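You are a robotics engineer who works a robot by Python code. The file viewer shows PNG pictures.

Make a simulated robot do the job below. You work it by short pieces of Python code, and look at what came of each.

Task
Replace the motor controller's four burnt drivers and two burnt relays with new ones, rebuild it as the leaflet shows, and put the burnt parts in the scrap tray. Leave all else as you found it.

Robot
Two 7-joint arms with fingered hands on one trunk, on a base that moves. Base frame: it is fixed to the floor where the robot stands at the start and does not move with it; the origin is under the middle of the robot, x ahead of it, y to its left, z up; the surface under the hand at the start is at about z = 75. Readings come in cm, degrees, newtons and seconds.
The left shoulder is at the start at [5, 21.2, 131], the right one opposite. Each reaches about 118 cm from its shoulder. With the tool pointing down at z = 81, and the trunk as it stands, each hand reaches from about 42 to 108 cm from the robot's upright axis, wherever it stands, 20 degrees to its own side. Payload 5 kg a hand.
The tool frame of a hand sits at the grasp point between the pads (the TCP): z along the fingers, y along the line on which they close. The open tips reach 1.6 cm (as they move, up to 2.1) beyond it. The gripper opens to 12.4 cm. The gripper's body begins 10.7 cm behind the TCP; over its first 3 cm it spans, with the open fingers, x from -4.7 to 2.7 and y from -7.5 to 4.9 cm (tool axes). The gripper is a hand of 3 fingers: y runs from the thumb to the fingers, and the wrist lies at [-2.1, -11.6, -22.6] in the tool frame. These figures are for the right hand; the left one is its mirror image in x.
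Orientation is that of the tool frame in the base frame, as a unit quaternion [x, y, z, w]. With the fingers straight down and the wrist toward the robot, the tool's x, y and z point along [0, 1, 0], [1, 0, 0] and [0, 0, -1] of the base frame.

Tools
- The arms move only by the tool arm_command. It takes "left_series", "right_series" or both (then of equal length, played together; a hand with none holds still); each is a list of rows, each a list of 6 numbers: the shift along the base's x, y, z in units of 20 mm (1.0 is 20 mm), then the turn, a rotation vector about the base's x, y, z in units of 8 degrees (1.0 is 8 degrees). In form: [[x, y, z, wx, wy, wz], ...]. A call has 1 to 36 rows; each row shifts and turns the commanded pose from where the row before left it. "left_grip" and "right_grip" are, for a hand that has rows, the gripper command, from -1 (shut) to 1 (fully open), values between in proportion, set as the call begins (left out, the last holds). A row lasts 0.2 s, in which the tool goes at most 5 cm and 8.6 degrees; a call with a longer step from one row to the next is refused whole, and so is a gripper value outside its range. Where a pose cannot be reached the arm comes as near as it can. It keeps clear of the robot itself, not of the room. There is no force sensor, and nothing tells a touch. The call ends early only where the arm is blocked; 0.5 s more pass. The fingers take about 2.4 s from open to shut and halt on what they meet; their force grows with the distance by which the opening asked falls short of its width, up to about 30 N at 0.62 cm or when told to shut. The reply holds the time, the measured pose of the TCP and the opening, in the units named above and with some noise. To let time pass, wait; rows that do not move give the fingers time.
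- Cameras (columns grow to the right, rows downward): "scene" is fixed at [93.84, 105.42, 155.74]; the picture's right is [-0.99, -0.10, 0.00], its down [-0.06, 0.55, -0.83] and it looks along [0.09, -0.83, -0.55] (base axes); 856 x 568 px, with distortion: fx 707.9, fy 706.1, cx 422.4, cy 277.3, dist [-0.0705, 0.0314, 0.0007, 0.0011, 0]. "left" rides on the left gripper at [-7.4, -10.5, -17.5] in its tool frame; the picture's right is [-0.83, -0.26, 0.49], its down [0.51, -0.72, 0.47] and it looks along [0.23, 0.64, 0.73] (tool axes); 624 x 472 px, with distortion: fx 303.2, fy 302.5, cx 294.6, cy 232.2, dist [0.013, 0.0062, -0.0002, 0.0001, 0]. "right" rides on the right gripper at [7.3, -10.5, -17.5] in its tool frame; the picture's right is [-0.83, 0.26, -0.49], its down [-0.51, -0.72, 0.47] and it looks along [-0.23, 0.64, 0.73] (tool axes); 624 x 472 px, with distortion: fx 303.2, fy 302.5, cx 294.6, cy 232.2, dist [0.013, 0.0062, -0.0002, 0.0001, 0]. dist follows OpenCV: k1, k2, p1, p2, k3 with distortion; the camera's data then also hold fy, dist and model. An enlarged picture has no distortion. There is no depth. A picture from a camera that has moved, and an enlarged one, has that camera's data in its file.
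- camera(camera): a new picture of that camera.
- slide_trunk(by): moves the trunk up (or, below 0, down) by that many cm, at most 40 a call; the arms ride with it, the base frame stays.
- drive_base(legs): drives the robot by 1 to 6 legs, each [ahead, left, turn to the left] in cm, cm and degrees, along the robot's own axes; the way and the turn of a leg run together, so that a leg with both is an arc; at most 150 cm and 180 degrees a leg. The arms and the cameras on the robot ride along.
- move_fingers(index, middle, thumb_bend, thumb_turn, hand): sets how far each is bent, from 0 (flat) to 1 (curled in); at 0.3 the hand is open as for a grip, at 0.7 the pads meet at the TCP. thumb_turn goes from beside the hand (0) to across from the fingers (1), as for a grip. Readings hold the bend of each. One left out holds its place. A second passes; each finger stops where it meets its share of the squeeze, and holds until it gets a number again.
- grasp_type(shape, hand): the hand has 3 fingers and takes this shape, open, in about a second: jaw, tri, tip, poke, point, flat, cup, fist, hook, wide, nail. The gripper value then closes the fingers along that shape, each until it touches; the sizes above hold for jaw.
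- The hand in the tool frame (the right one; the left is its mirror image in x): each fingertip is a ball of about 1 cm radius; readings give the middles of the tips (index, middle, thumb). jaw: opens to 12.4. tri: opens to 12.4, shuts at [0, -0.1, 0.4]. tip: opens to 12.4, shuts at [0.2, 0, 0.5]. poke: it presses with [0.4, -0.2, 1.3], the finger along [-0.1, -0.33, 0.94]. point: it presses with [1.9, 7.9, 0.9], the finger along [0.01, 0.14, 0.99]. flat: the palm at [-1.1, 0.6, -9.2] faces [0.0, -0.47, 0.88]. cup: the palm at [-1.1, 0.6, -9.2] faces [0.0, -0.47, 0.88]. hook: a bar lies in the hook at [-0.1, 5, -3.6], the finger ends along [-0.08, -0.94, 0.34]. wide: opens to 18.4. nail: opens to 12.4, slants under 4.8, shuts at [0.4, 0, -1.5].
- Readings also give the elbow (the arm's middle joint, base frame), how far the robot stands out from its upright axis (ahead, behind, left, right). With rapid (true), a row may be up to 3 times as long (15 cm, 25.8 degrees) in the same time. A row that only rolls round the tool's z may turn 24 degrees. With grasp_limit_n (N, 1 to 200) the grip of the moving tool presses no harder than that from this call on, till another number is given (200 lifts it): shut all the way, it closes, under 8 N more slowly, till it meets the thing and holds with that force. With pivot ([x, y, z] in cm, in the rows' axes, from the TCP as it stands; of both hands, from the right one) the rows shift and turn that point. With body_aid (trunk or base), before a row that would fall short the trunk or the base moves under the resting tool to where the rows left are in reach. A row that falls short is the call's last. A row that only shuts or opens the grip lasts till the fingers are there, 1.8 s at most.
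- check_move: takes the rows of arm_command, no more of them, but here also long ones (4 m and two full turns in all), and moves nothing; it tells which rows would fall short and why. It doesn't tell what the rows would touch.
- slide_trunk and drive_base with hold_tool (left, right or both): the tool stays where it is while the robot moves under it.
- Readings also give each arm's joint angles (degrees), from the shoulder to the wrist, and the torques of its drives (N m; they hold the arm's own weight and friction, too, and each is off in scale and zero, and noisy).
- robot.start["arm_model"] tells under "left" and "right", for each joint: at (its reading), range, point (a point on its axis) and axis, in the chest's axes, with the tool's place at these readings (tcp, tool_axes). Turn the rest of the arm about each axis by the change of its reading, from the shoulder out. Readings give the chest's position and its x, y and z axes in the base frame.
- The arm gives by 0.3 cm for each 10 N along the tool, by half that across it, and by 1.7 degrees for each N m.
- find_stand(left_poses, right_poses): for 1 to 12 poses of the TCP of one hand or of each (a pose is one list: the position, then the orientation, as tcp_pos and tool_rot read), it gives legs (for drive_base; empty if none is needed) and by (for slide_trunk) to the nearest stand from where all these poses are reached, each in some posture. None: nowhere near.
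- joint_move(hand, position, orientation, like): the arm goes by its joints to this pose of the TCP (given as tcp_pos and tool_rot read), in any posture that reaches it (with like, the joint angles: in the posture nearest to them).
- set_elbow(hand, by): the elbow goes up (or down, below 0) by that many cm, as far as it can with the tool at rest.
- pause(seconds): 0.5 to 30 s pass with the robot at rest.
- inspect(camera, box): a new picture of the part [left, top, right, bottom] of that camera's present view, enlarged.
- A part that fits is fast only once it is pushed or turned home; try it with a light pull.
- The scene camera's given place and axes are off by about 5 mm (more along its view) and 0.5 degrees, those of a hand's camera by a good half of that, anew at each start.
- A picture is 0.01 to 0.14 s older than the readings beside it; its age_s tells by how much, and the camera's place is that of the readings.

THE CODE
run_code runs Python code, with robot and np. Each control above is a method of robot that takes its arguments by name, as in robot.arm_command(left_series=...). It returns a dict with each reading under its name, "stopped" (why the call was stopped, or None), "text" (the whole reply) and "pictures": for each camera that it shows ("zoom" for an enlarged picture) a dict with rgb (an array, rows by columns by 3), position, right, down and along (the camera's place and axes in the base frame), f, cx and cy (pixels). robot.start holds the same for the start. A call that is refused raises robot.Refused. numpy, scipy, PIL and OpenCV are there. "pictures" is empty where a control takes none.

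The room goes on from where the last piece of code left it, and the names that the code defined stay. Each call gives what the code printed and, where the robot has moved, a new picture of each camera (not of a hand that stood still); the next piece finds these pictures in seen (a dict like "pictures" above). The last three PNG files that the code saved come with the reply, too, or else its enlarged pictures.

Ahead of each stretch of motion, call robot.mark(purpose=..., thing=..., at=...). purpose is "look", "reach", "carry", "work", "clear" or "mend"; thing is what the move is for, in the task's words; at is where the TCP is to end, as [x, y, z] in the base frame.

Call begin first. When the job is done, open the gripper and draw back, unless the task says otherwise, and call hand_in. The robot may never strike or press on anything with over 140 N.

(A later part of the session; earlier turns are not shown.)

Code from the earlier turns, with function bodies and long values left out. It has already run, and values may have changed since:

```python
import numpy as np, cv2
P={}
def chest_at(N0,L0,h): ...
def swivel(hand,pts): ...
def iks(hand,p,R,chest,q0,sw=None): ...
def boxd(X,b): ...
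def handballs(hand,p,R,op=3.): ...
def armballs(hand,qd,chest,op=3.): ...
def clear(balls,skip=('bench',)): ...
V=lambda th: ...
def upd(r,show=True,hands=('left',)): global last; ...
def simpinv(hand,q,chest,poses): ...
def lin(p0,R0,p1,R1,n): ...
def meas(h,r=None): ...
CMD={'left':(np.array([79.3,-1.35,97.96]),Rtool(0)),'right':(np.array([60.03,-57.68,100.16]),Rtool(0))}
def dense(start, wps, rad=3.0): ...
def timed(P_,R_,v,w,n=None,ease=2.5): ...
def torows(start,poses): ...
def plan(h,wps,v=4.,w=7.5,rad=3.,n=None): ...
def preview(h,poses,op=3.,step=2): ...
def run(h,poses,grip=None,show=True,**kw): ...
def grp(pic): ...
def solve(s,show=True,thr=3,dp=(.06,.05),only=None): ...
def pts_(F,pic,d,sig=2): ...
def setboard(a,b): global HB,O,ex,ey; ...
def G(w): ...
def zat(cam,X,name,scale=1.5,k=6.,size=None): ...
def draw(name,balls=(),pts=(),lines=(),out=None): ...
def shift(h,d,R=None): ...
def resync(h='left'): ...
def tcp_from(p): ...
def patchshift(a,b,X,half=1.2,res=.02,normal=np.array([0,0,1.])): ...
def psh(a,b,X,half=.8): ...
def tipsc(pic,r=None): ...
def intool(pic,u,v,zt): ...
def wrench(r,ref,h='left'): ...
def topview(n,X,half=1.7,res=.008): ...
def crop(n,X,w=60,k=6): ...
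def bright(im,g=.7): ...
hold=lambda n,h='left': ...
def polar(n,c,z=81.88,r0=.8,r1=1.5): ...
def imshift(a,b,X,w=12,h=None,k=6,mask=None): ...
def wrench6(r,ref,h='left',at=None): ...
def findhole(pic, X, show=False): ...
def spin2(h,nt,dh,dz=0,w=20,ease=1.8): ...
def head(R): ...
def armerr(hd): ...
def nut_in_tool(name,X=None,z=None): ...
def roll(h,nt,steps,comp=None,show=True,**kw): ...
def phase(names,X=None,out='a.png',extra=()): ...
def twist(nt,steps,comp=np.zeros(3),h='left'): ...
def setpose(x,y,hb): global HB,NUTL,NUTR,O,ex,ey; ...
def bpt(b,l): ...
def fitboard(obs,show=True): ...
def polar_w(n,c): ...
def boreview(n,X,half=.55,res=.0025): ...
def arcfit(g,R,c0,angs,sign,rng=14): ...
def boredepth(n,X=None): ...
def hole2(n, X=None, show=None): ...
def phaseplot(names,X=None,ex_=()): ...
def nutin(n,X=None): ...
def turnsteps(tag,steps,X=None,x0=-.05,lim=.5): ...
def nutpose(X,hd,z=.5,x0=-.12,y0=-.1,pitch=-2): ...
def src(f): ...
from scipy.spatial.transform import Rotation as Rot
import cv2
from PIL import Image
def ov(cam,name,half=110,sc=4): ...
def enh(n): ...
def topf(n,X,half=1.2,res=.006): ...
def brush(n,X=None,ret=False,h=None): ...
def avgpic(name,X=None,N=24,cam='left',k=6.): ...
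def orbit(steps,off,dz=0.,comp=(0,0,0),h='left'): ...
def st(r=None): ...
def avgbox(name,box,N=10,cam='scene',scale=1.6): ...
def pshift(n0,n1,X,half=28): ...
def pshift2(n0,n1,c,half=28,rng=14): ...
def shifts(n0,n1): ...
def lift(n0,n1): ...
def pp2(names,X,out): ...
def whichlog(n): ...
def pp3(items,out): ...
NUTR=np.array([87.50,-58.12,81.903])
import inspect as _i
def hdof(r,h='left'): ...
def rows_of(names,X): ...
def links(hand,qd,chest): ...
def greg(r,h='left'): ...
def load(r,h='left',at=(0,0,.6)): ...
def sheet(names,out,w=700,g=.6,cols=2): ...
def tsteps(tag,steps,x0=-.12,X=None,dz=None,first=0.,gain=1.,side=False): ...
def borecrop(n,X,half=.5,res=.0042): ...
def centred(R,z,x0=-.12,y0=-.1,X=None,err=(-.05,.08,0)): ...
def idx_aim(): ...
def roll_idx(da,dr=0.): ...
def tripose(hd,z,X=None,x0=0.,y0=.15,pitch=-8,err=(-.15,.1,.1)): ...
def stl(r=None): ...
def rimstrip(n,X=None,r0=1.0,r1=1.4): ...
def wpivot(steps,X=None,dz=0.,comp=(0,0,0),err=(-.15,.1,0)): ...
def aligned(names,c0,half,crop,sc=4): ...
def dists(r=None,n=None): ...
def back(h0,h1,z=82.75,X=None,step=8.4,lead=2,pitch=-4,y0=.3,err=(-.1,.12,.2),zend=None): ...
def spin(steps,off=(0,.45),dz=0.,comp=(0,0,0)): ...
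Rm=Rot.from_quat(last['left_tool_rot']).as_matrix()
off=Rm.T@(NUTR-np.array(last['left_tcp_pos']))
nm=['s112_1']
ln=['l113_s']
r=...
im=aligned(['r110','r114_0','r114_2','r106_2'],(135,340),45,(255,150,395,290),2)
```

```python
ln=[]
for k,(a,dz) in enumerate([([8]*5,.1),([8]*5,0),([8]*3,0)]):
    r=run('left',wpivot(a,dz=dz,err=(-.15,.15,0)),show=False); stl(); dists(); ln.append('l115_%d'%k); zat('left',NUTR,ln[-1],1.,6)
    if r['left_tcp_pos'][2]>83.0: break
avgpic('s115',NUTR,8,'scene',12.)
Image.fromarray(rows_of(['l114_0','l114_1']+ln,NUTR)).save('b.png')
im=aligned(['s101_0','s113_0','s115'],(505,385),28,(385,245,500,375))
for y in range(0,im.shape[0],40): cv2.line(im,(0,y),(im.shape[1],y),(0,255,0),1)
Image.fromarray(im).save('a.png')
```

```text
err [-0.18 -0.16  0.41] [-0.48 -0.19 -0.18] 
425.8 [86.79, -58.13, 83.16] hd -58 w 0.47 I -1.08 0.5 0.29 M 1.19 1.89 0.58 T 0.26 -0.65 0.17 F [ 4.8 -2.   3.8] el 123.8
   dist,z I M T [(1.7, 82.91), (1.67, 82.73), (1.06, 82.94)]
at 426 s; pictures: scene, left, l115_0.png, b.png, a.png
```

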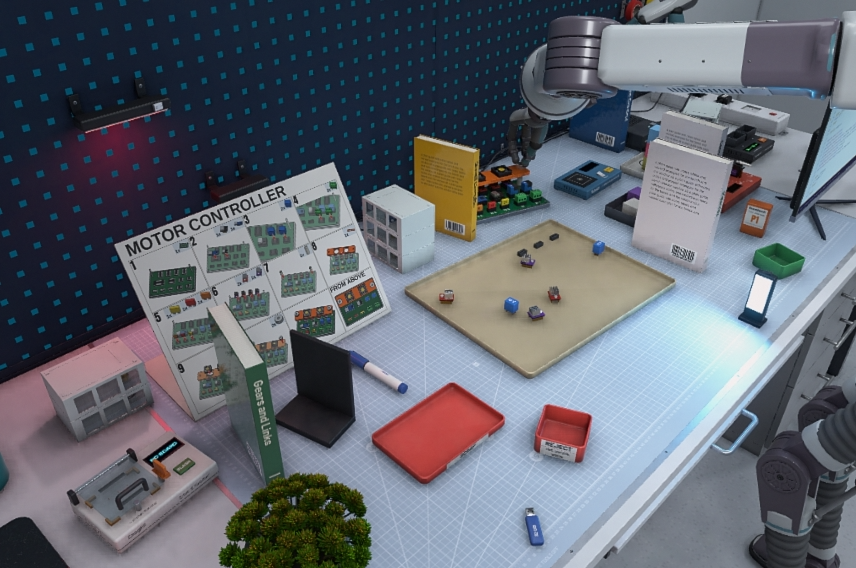

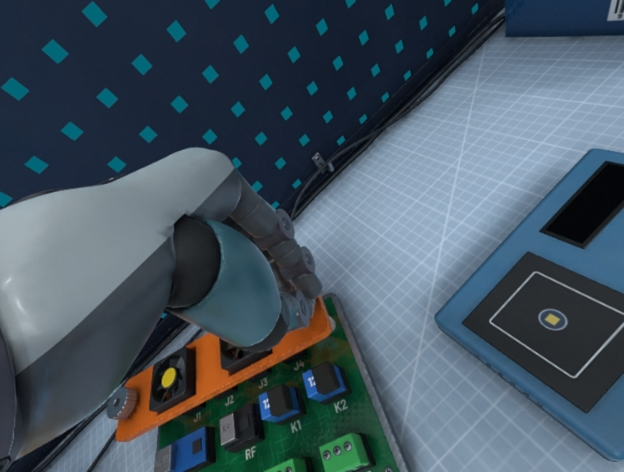

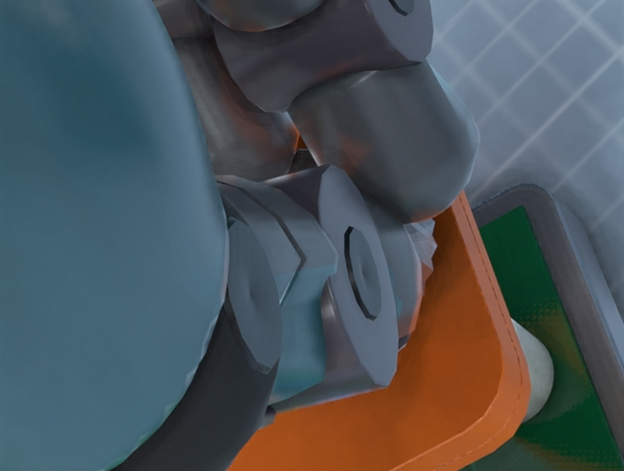

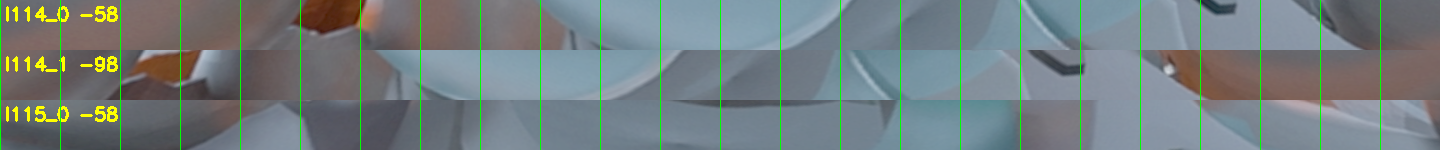

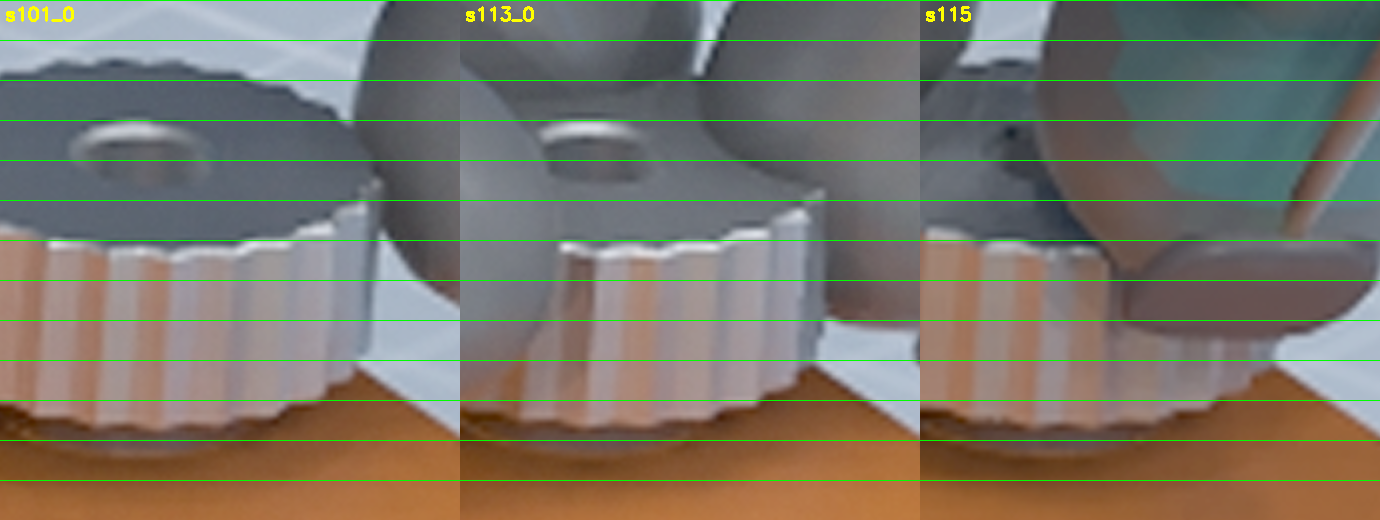

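```python
def stroke(tag,h0=-92,h1=18,X=None,z=82.45,pull=.35,view='scene',err=(-.12,.15,.24)):
    X=NUTR if X is None else X; hc=np.degrees(np.arctan2(CMD['left'][1][1,1],CMD['left'][1][0,1]))
    r=run('left',back(hc,h0,z=z+.3,X=X,step=16,y0=.25,err=err,zend=z)+[tripose(h0,z,X,0,.25,-4,err)],grip=G(2.5),show=False,rapid=True,grasp_limit_n=12)
    r=run('left',hold(8),grip=-1,show=False); stl(); dists(n=X); zat('left',X,'l%s_s'%tag,1.,6)
    n=int(np.ceil(abs(h1-h0)/8.45)); r=run('left',wpivot([(h1-h0)/n]*n,X,dz=.08,err=(err[0],err[1],0)),show=False); stl(); dists(n=X); zat('left',X,'l%s_e'%tag,1.,6)
    if pull:
        r=run('left',[shift('left',[0,0,pull])],show=False); stl(); zat(view,X,'s%s'%tag,1.,12)
    return r
robot.mark(purpose='work',thing='right thumb nut',at=list(map(float,CMD['left'][0])))
stroke('116'); 
sheet(['l116_s','l116_e','s116'],'a.png'); Image.fromarray(rows_of(['l116_s','l116_e'],NUTR)).save('b.png')
```

```text
err [-0.07  0.17  0.43] [0.1  0.16 0.16] 
  err [-0.04  0.17  0.41] [0.1  0.05 0.16] 
430.8 [87.59, -57.81, 82.62] hd -92 w 0.33 I -1.43 1.41 0.59 M 1.3 1.09 0.49 T -0.11 -1.37 0.24 F [-3.9 -1.6  4.2] el 120.32
   dist,z I M T [(1.76, 82.13), (1.6, 82.2), (1.66, 82.29)]
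  err [-0.17  0.09  0.16] [-0.05 -0.03 -0.25] 
434.0 [87.18, -58.27, 82.45] hd 18 w 0.08 I -1.44 1.05 0.59 M 1.15 1.03 0.57 T -0.04 -1.39 0.41 F [-1.7  1.2  4.4] el 117.94
   dist,z I M T [(1.66, 81.94), (1.32, 81.95), (1.71, 81.94)]
  err [-0.13  0.1  -0.06] [ 0.11 -0.   -0.24] 
434.6 [87.22, -58.26, 82.58] hd 18 w 0.08 I -1.27 1.17 0.64 M 1.29 0.97 0.56 T -0.05 -1.49 0.37 F [ 0.8  2.6 -6.7] el 118.3
at 435 s; pictures: scene, left, s116.png, a.png, b.png
```

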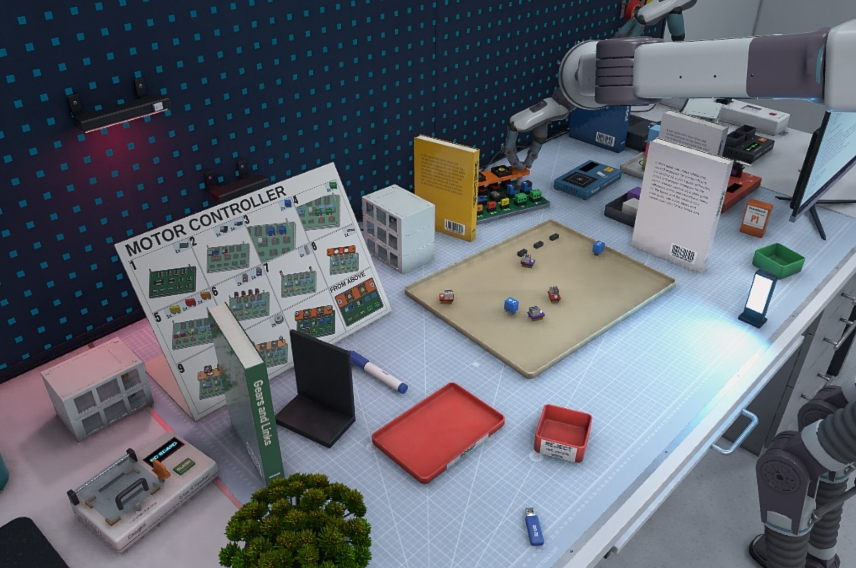

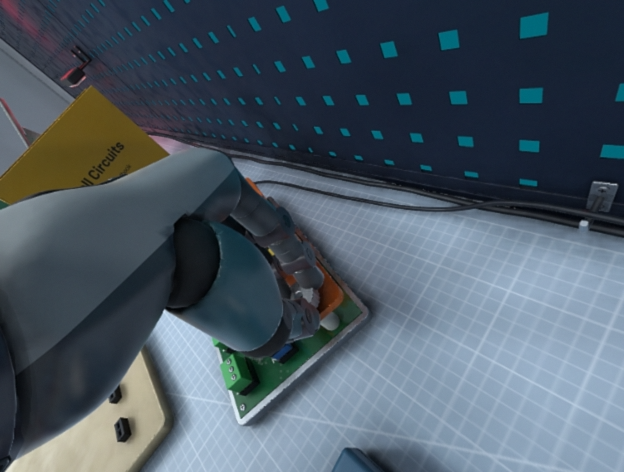

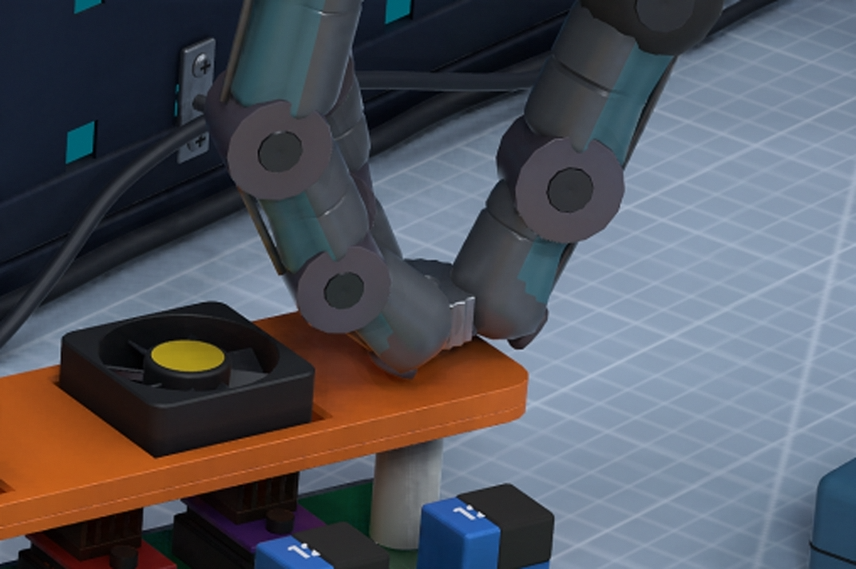

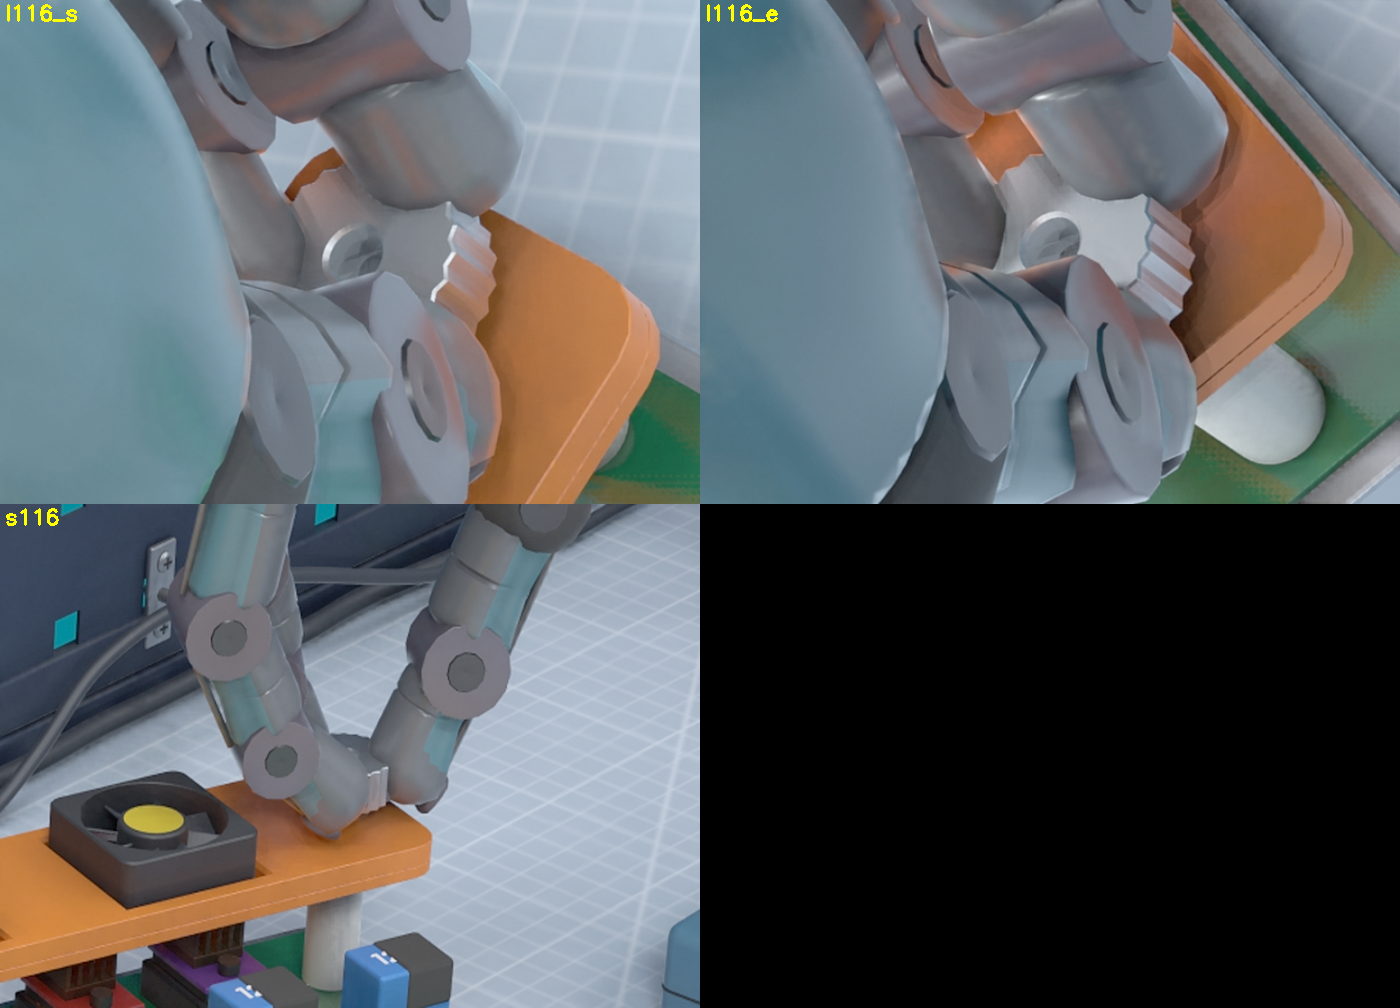

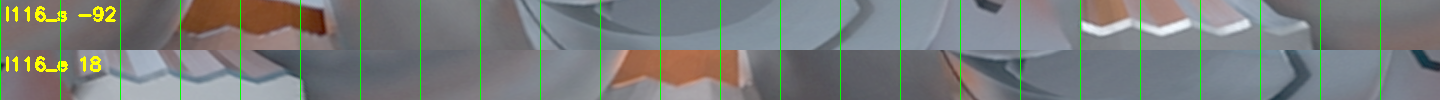

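```python
tags=[]
for t in ('117','118','119'):
    r=stroke(t,pull=.3); tags.append(t)
    if load(r)[0][2]>-2.0: print('free or slipped'); break
Image.fromarray(rows_of([x for t in tags for x in ('l%s_s'%t,'l%s_e'%t)],NUTR)).save('b.png')
im=aligned(['s101_0']+['s'+t for t in tags],(505,385),28,(400,245,485,375))
for y in range(0,im.shape[0],40): cv2.line(im,(0,y),(im.shape[1],y),(0,255,0),1)
Image.fromarray(im).save('a.png')
```

```text
err [-0.21  0.15  0.39] [ 0.1   0.04 -0.07] 
  err [-0.23  0.09  0.29] [-0.01  0.04 -0.18] 
440.6 [87.4, -57.89, 82.5] hd -92 w 1.53 I -1.33 1.73 0.46 M 1.14 1.77 0.49 T -0.02 -1.77 0.35 F [ 0.4 -1.4  4.6] el 120.53
   dist,z I M T [(2.1, 82.16), (1.88, 82.13), (1.97, 82.03)]
  err [-0.27  0.12  0.17] [-0.09  0.13  0.23] 
443.9 [87.08, -58.24, 82.46] hd 18 w 1.59 I -1.33 1.73 0.46 M 1.38 1.74 0.39 T -0.02 -1.77 0.35 F [2.5 0.8 3.3] el 117.95
   dist,z I M T [(1.86, 82.12), (1.93, 82.19), (2.18, 81.99)]
  err [-0.22  0.08  0.01] [ 0.1  -0.01  0.23] 
444.5 [87.13, -58.28, 82.6] hd 18 w 1.57 I -1.33 1.73 0.46 M 1.13 1.76 0.42 T -0.1 -1.82 0.3 F [ 1.6  0.7 -3. ] el 117.95
  err [-0.    0.04  0.37] [0.1  0.05 0.28] 
  err [0.01 0.   0.33] [-0.01  0.05  0.28] 
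450.5 [87.64, -57.98, 82.54] hd -92 w 1.62 I -1.29 1.86 0.51 M 1.33 1.56 0.43 T -0.09 -1.84 0.37 F [-0.1 -1.3  1.5] el 120.46
   dist,z I M T [(2.09, 82.16), (2.06, 82.22), (1.95, 82.04)]
  err [-0.15  0.21  0.3 ] [-0.15  0.04  0.07] 
453.7 [87.2, -58.15, 82.59] hd 18 w 1.63 I -1.19 1.8 0.44 M 1.22 1.48 0.48 T 0.06 -1.76 0.27 F [-5.1  1.9 -0.8] el 117.98
   dist,z I M T [(1.9, 82.28), (1.77, 82.21), (2.04, 82.2)]
  err [-0.15  0.22  0.05] [-0.12 -0.12  0.07] 
454.2 [87.2, -58.14, 82.64] hd 18 w 1.6 I -1.19 1.8 0.44 M 1.22 1.48 0.48 T 0.06 -1.76 0.27 F [-3.9  1.3 -5.4] el 118.01
  err [-0.11  0.15  0.3 ] [ 0.1  -0.07  0.17] 
  err [-0.23  0.04  0.32] [-0.13  0.05  0.16] 
460.0 [87.4, -57.94, 82.53] hd -92 w 1.92 I -1.2 1.9 0.52 M 1.38 1.86 0.4 T 0.04 -1.74 0.32 F [-0.4  0.2  0.9] el 120.41
   dist,z I M T [(2.19, 82.15), (2.13, 82.26), (1.89, 82.09)]
  err [-0.26  0.08  0.26] [-0.28  0.26  0.32] 
463.2 [87.09, -58.28, 82.55] hd 18 w 1.95 I -1.29 1.75 0.45 M 1.32 1.83 0.46 T 0.03 -1.74 0.37 F [ 0.2  0.8 -1.3] el 117.69
   dist,z I M T [(1.87, 82.22), (1.92, 82.2), (2.15, 82.07)]
  err [-0.16  0.08  0.1 ] [-0.02  0.22  0.07] 
463.9 [87.19, -58.28, 82.69] hd 18 w 1.97 I -1.29 1.75 0.45 M 1.32 1.83 0.46 T 0.0 -1.81 0.26 F [ 0.3  1.7 -6.8] el 118.5
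at 464 s; pictures: scene, left, s119.png, b.png, a.png
```

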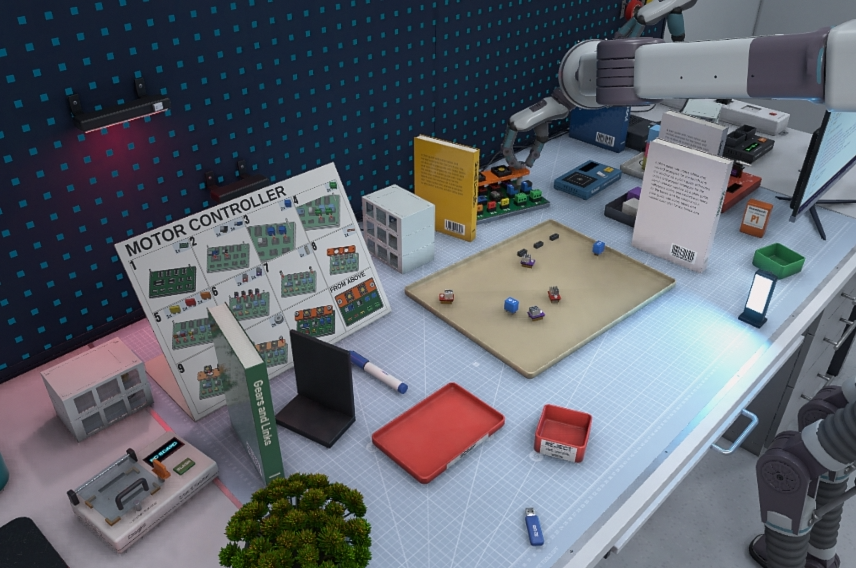

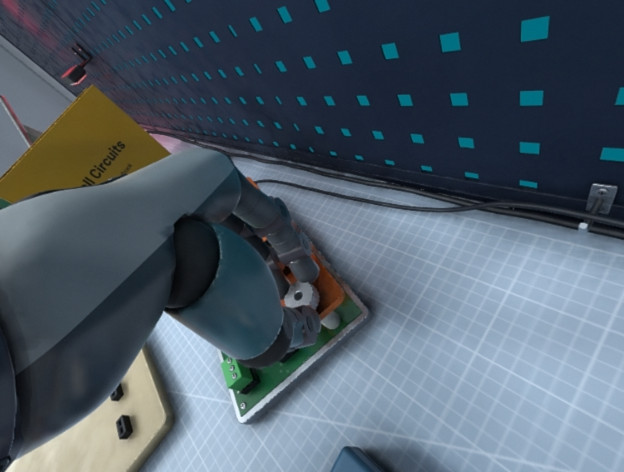

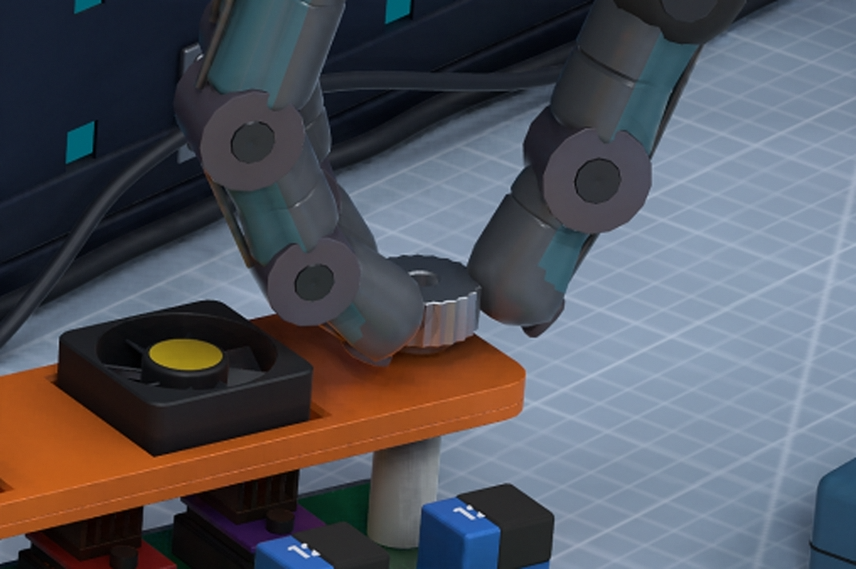

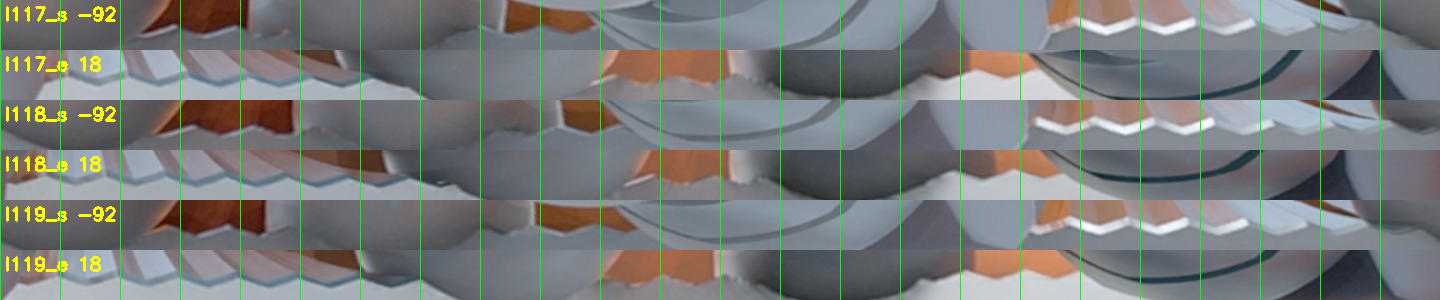

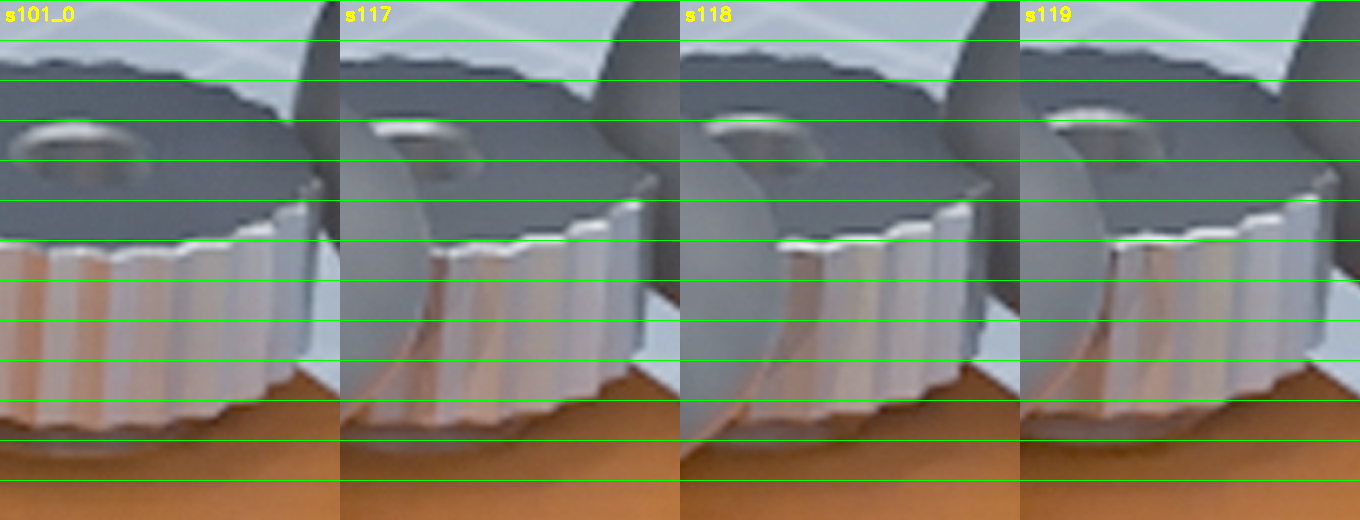

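```python
import io,contextlib
def quiet(f,*a,**k):
    with contextlib.redirect_stdout(io.StringIO()): return f(*a,**k)
def hdc(): return float(np.degrees(np.arctan2(CMD['left'][1][1,1],CMD['left'][1][0,1])))
def stroke2(h0=-100,h1=20,X=None,z=82.6,pull=.25,err=(-.14,.1,.26),step=20,nclose=4,lim=12,wopen=2.65):
    X=NUTR if X is None else X
    quiet(run,'left',back(hdc(),h0,z=z+.1,X=X,step=step,y0=.15,err=err,zend=z),grip=G(wopen),show=False,rapid=True,grasp_limit_n=lim)
    n=int(np.ceil(abs(h1-h0)/step)); ps=hold(nclose)+wpivot([(h1-h0)/n]*n,X,dz=.03,err=(err[0],err[1],0))
    if pull: ps.append((ps[-1][0]+[0,0,pull],ps[-1][1]))
    r=quiet(run,'left',ps,grip=-1,show=False,rapid=True); stl(); return r
def riseR(n):
    zat('scene',NUTR,n,1.,12); d=pshift2('s101_0',n,(505,385),28,30); e=pshift2('s101_0',n,(452,266),13,46)
    print('   rise',n,round(float(d[1]-e[1])/40.,3),d,e); return (d[1]-e[1])/40.
for n in ('s117','s118','s119'):
    d=pshift2('s101_0',n,(505,385),28,30); e=pshift2('s101_0',n,(452,266),13,46); print(n,d,e)
robot.mark(purpose='work',thing='right thumb nut',at=list(map(float,CMD['left'][0])))
tags=[]
for k in range(3):
    r=stroke2(); tags.append('s120_%d'%k); riseR(tags[-1])
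    if load(r)[0][2]>-1.8: print('free or slipped'); break
im=aligned(['s119']+tags,(505,385),28,(400,235,485,375))
for y in range(0,im.shape[0],40): cv2.line(im,(0,y),(im.shape[1],y),(0,255,0),1)
Image.fromarray(im).save('a.png')
```

```text
s117 [ 1.87 -1.98] [-0.2 -2.9]
s118 [ 1.73 -2.13] [ 3.65 -2.88]
s119 [ 1.6  -2.17] [ 1.9  -4.85]
471.7 [87.48, -58.16, 83.04] hd 20 w 1.79 I -1.22 1.48 0.37 M 1.21 1.61 0.41 T 0.09 -1.99 0.28 F [ 1.3  2.9 -1.6] el 114.92
   rise s120_0 0.127 [ 1.59 -2.16] [-1.04 -7.22]
free or slipped
at 472 s; pictures: scene, left, s120_0.png, a.png
```

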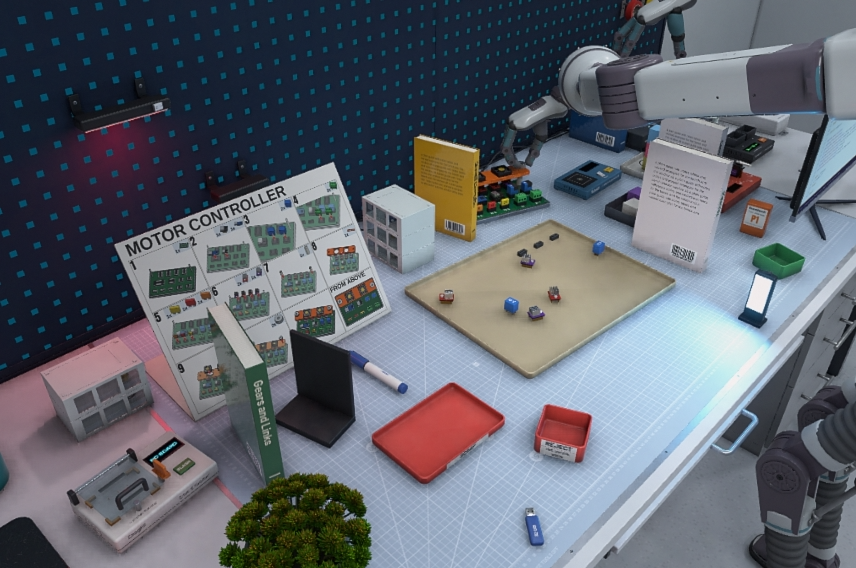

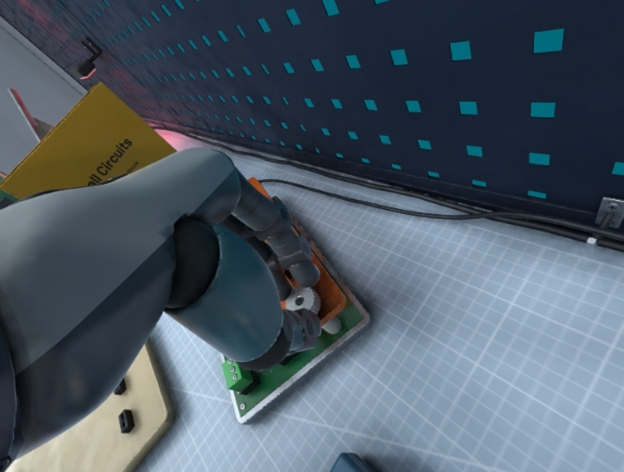

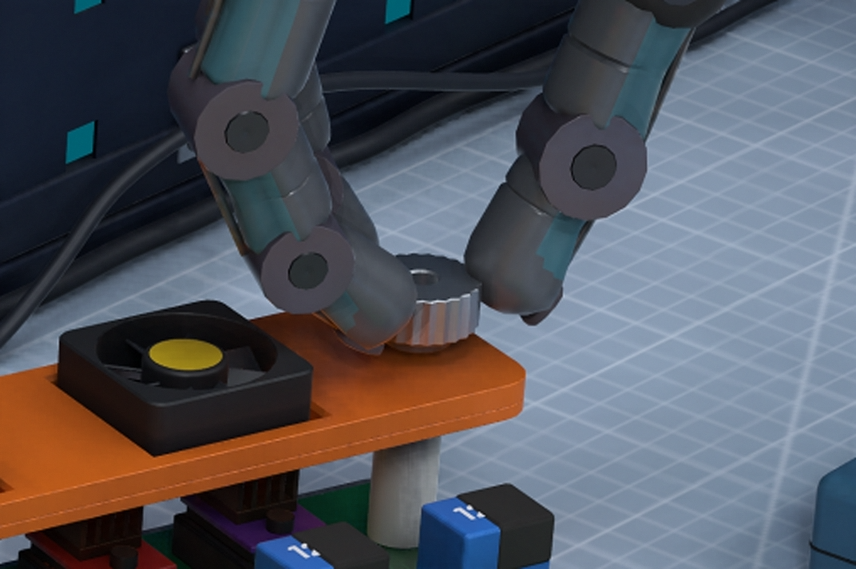

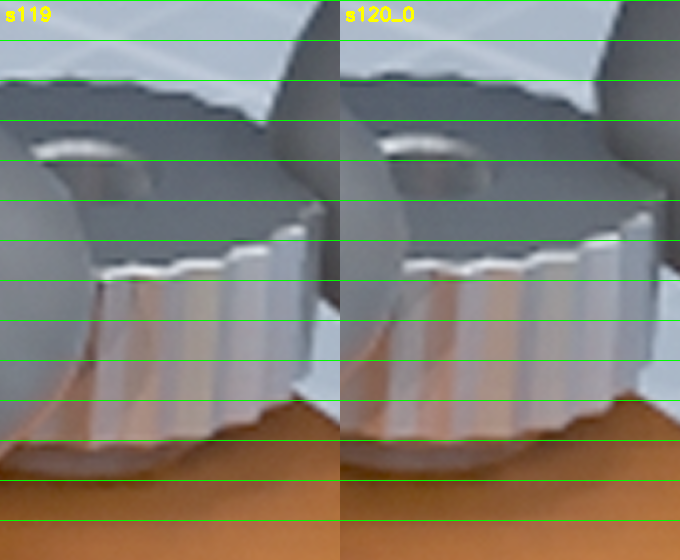

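```python
def stroke3(h0=-100,h1=20,X=None,z=82.55,pull=.25,err=(-.14,.1,.3),step=12,nclose=4,lim=12,wopen=2.65,y0=.15):
    X=NUTR if X is None else X
    r=quiet(run,'left',back(hdc(),h0,z=z+.1,X=X,step=step,y0=y0,err=err,zend=z),grip=G(wopen),show=False,rapid=True,grasp_limit_n=lim)
    dz=float(np.clip(z-r['left_tcp_pos'][2],-.2,.2)) if load(r)[0][2]<2 else 0.
    CMD0=CMD['left']; CMD['left']=(CMD0[0]+[0,0,dz],CMD0[1]); n=int(np.ceil(abs(h1-h0)/step)); ps=hold(nclose)+wpivot([(h1-h0)/n]*n,X,dz=.03*np.sign(h1-h0),err=(err[0],err[1],0)); CMD['left']=CMD0
    if pull: ps.append((ps[-1][0]+[0,0,pull],ps[-1][1]))
    r=quiet(run,'left',ps,grip=-1,show=False,rapid=True); stl(); return r
def riseR(n):
    zat('scene',NUTR,n,1.,12); d=pshift2('s120_0',n,(505,385),28,30); e=pshift2('s120_0',n,(432,275),12,46)
    v=.12+float(d[1]-e[1])/40.; print('   rise',n,round(v,3),d,e); return v
tags=[]; prev=.12
for k in range(4):
    r=stroke3(); tags.append('s121_%d'%k); v=riseR(tags[-1])
    if v>prev+.1 or v<prev+.005 or r['left_elbow'][2]<111: break
    prev=v
im=aligned(['s120_0']+tags,(505,385),28,(400,225,485,375),3)
for y in range(0,im.shape[0],30): cv2.line(im,(0,y),(im.shape[1],y),(0,255,0),1)
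Image.fromarray(im).save('a.png')
```

```text
479.7 [87.35, -58.19, 82.57] hd 20 w 1.79 I -1.17 1.67 0.46 M 1.31 1.72 0.36 T 0.03 -1.82 0.32 F [ 0.8  4.6 -5.1] el 113.25
   rise s121_0 0.16 [-0.02  0.01] [-1.08 -1.57]
487.9 [87.27, -58.17, 82.69] hd 20 w 1.57 I -1.2 1.69 0.52 M 1.22 1.65 0.43 T 0.07 -1.94 0.26 F [ 0.2  5.5 -4.8] el 112.97
   rise s121_1 0.196 [-0.06  0.02] [-0.51 -3.  ]
496.2 [87.27, -58.27, 82.66] hd 20 w 1.47 I -1.3 1.61 0.59 M 1.2 1.73 0.41 T 0.07 -1.97 0.32 F [-3.4  4.9 -2.9] el 112.76
   rise s121_2 0.23 [-0.1   0.01] [ 0.44 -4.38]
504.3 [87.28, -58.18, 82.59] hd 20 w 1.44 I -1.24 1.49 0.47 M 1.29 1.6 0.5 T 0.06 -1.97 0.26 F [ 1.4  3.2 -3.5] el 112.56
   rise s121_3 0.267 [-0.11  0.04] [-0.07 -5.84]
at 504 s; pictures: scene, left, s121_2.png, s121_3.png, a.png
```

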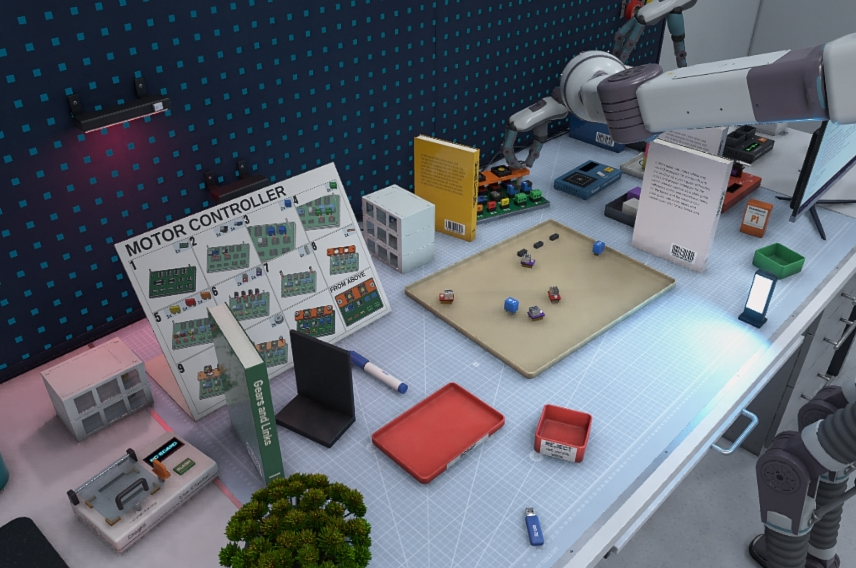

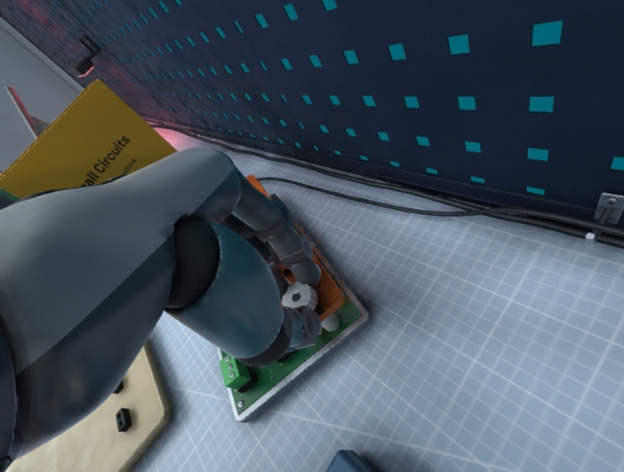

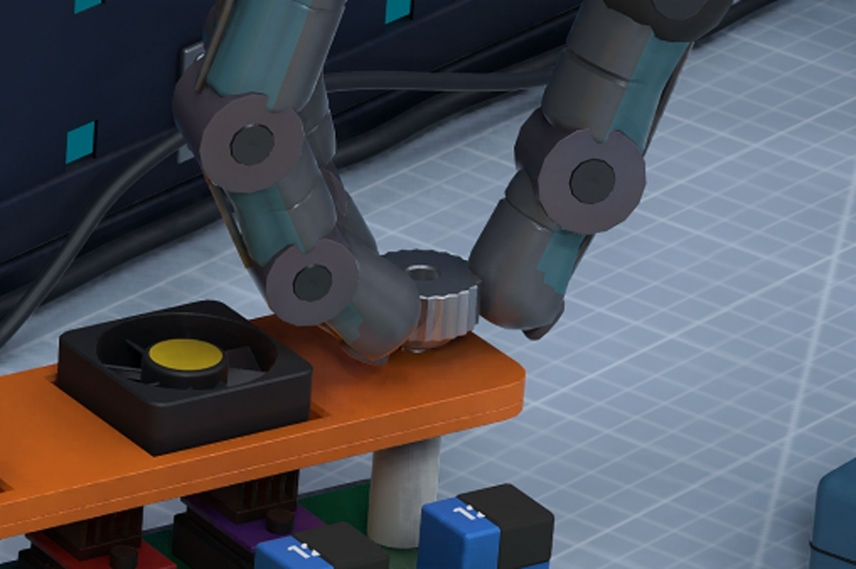

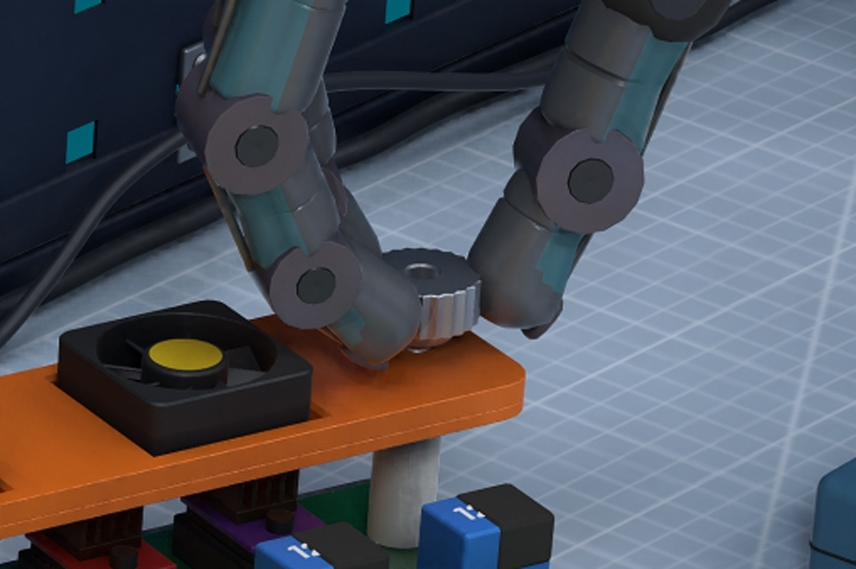

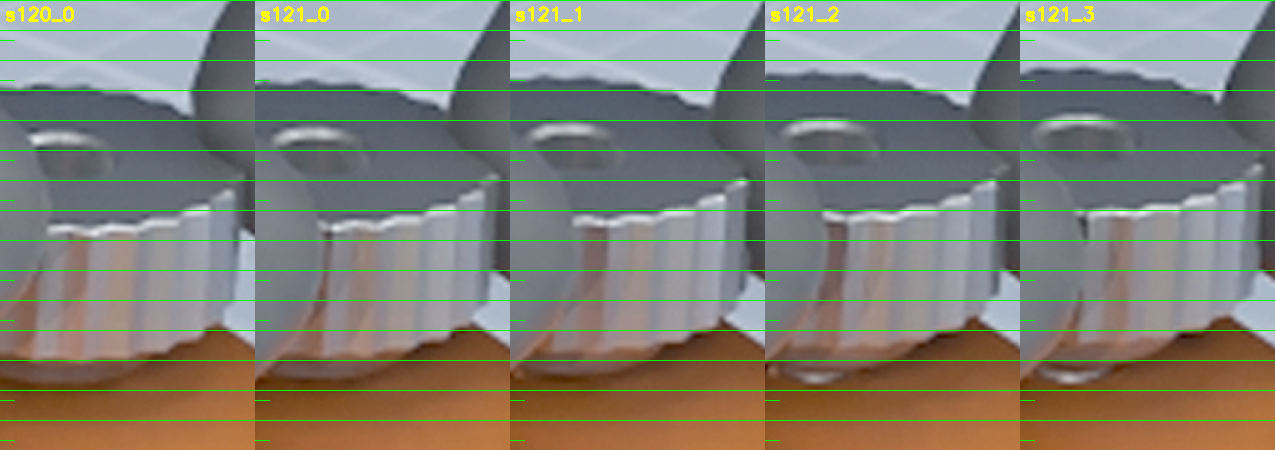

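```python
XR=NUTR+[0,0,.267]
robot.mark(purpose='work',thing='right thumb nut',at=list(map(float,tripose(-40,82.7)[0])))
r=run('left',back(20,-40,z=82.75,X=NUTR,step=8.4,y0=.1,err=(-.14,.1,.25)),grip=G(3.1),show=False); stl()
hs=[]
for k in range(3):
    zat('left',XR,'l122',1.,6); hs.append(hole2('l122',XR))
print(np.round(hs,2),NUTR); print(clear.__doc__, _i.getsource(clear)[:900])
```

```text
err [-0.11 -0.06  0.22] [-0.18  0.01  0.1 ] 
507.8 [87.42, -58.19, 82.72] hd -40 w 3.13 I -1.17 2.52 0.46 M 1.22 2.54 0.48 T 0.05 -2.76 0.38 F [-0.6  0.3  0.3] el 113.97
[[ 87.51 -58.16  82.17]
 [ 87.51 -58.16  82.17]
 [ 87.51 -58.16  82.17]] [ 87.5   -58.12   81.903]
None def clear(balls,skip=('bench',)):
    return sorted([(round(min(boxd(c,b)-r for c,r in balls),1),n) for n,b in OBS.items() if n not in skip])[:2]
at 508 s; pictures: scene, left, l122.png
```

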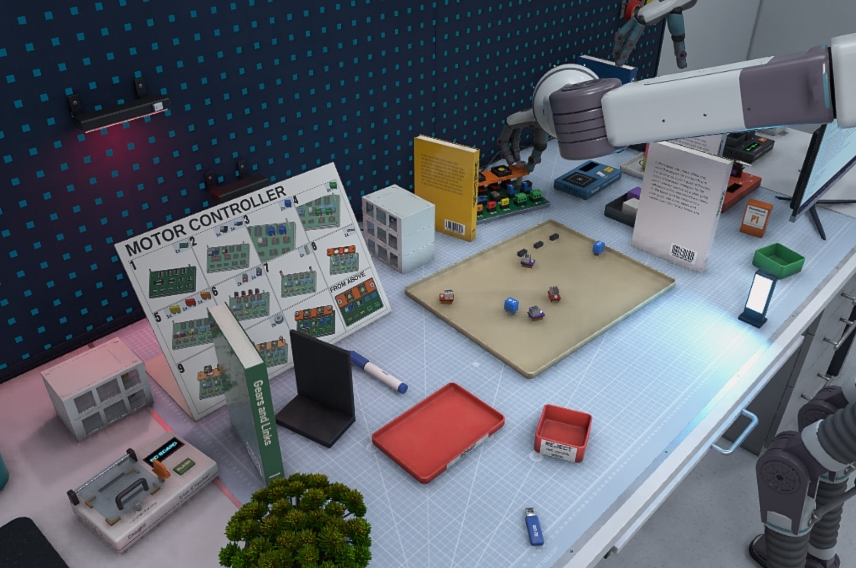

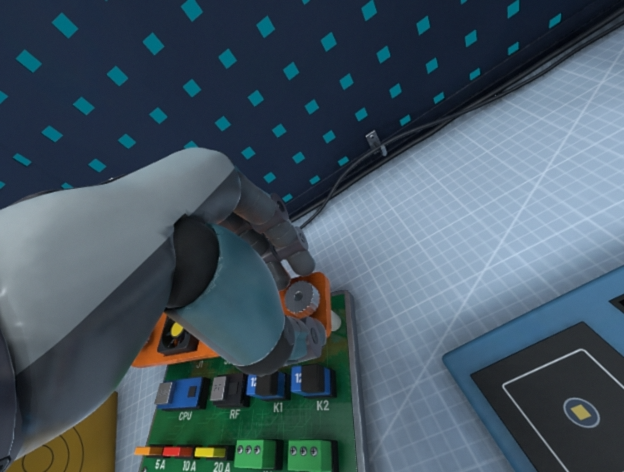

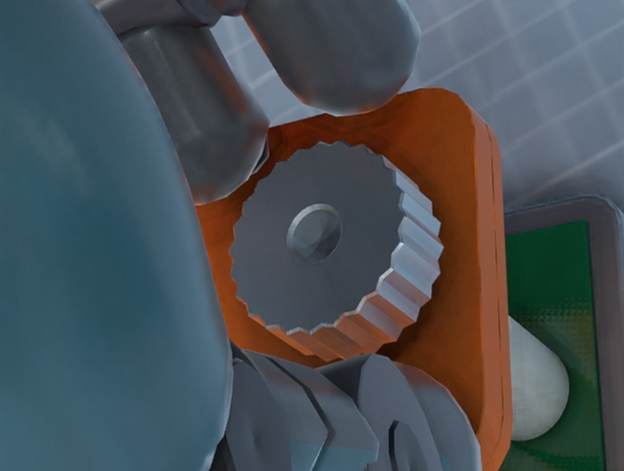

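```python
THB=np.array([.05,-2.76,.38])
def thumbpose(X,R,phi,rad,z,err):
    hd=np.arctan2(R[1,1],R[0,1]); a=hd+np.pi+np.radians(phi); t=np.array([X[0]+rad*np.cos(a),X[1]+rad*np.sin(a),0])
    p=t-R@THB-np.array(err); p[2]=z-err[2]; return p,R
def loop(X,R,z,err,sg=1,rc=1.82,span=1.):
    pts=[(-40,2.95),(-72,2.45),(-58,rc+.08),(-35,rc),(-12,rc),(12,rc),(35,rc),(58,rc+.08),(70,2.5),(40,2.95),(0,2.9)]
    return [thumbpose(X,R,sg*a*span,r_,z,err) for a,r_ in pts]
XN=np.array([87.5,-58.14,82.17]); Rl=CMD['left'][1]; EL=(-.12,.02,.22)
r=run('left',[thumbpose(XN,Rl,0,2.9,82.75,EL)],show=False); stl()
zat('scene',NUTR,'s122',1.,12); zat('right',NUTR,'r122',1.,12); zat('left',XR,'l122',1.,6)
r=run('left',loop(XN,Rl,82.75,EL),show=False); stl()
zat('scene',NUTR,'s123',1.,12); zat('right',NUTR,'r123',1.,12); zat('left',XR,'l123',1.,6)
sheet(['s122','s123','r122','r123'],'a.png')
```

```text
err [-0.2   0.12  0.18] [-0.23  0.12  0.09] 
508.1 [87.26, -57.97, 82.71] hd -40 w 3.13 I -1.17 2.52 0.46 M 1.22 2.54 0.48 T 0.05 -2.76 0.38 F [0.  0.8 0.4] el 114.42
  err [-0.08  0.21  0.25] [-0.49  0.13  0.19] 
510.8 [87.38, -57.88, 82.78] hd -40 w 3.05 I -1.17 2.52 0.46 M 1.22 2.54 0.48 T -0.02 -2.6 0.33 F [0.  0.4 0.7] el 114.08
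at 511 s; pictures: scene, r123.png, l123.png, a.png
```

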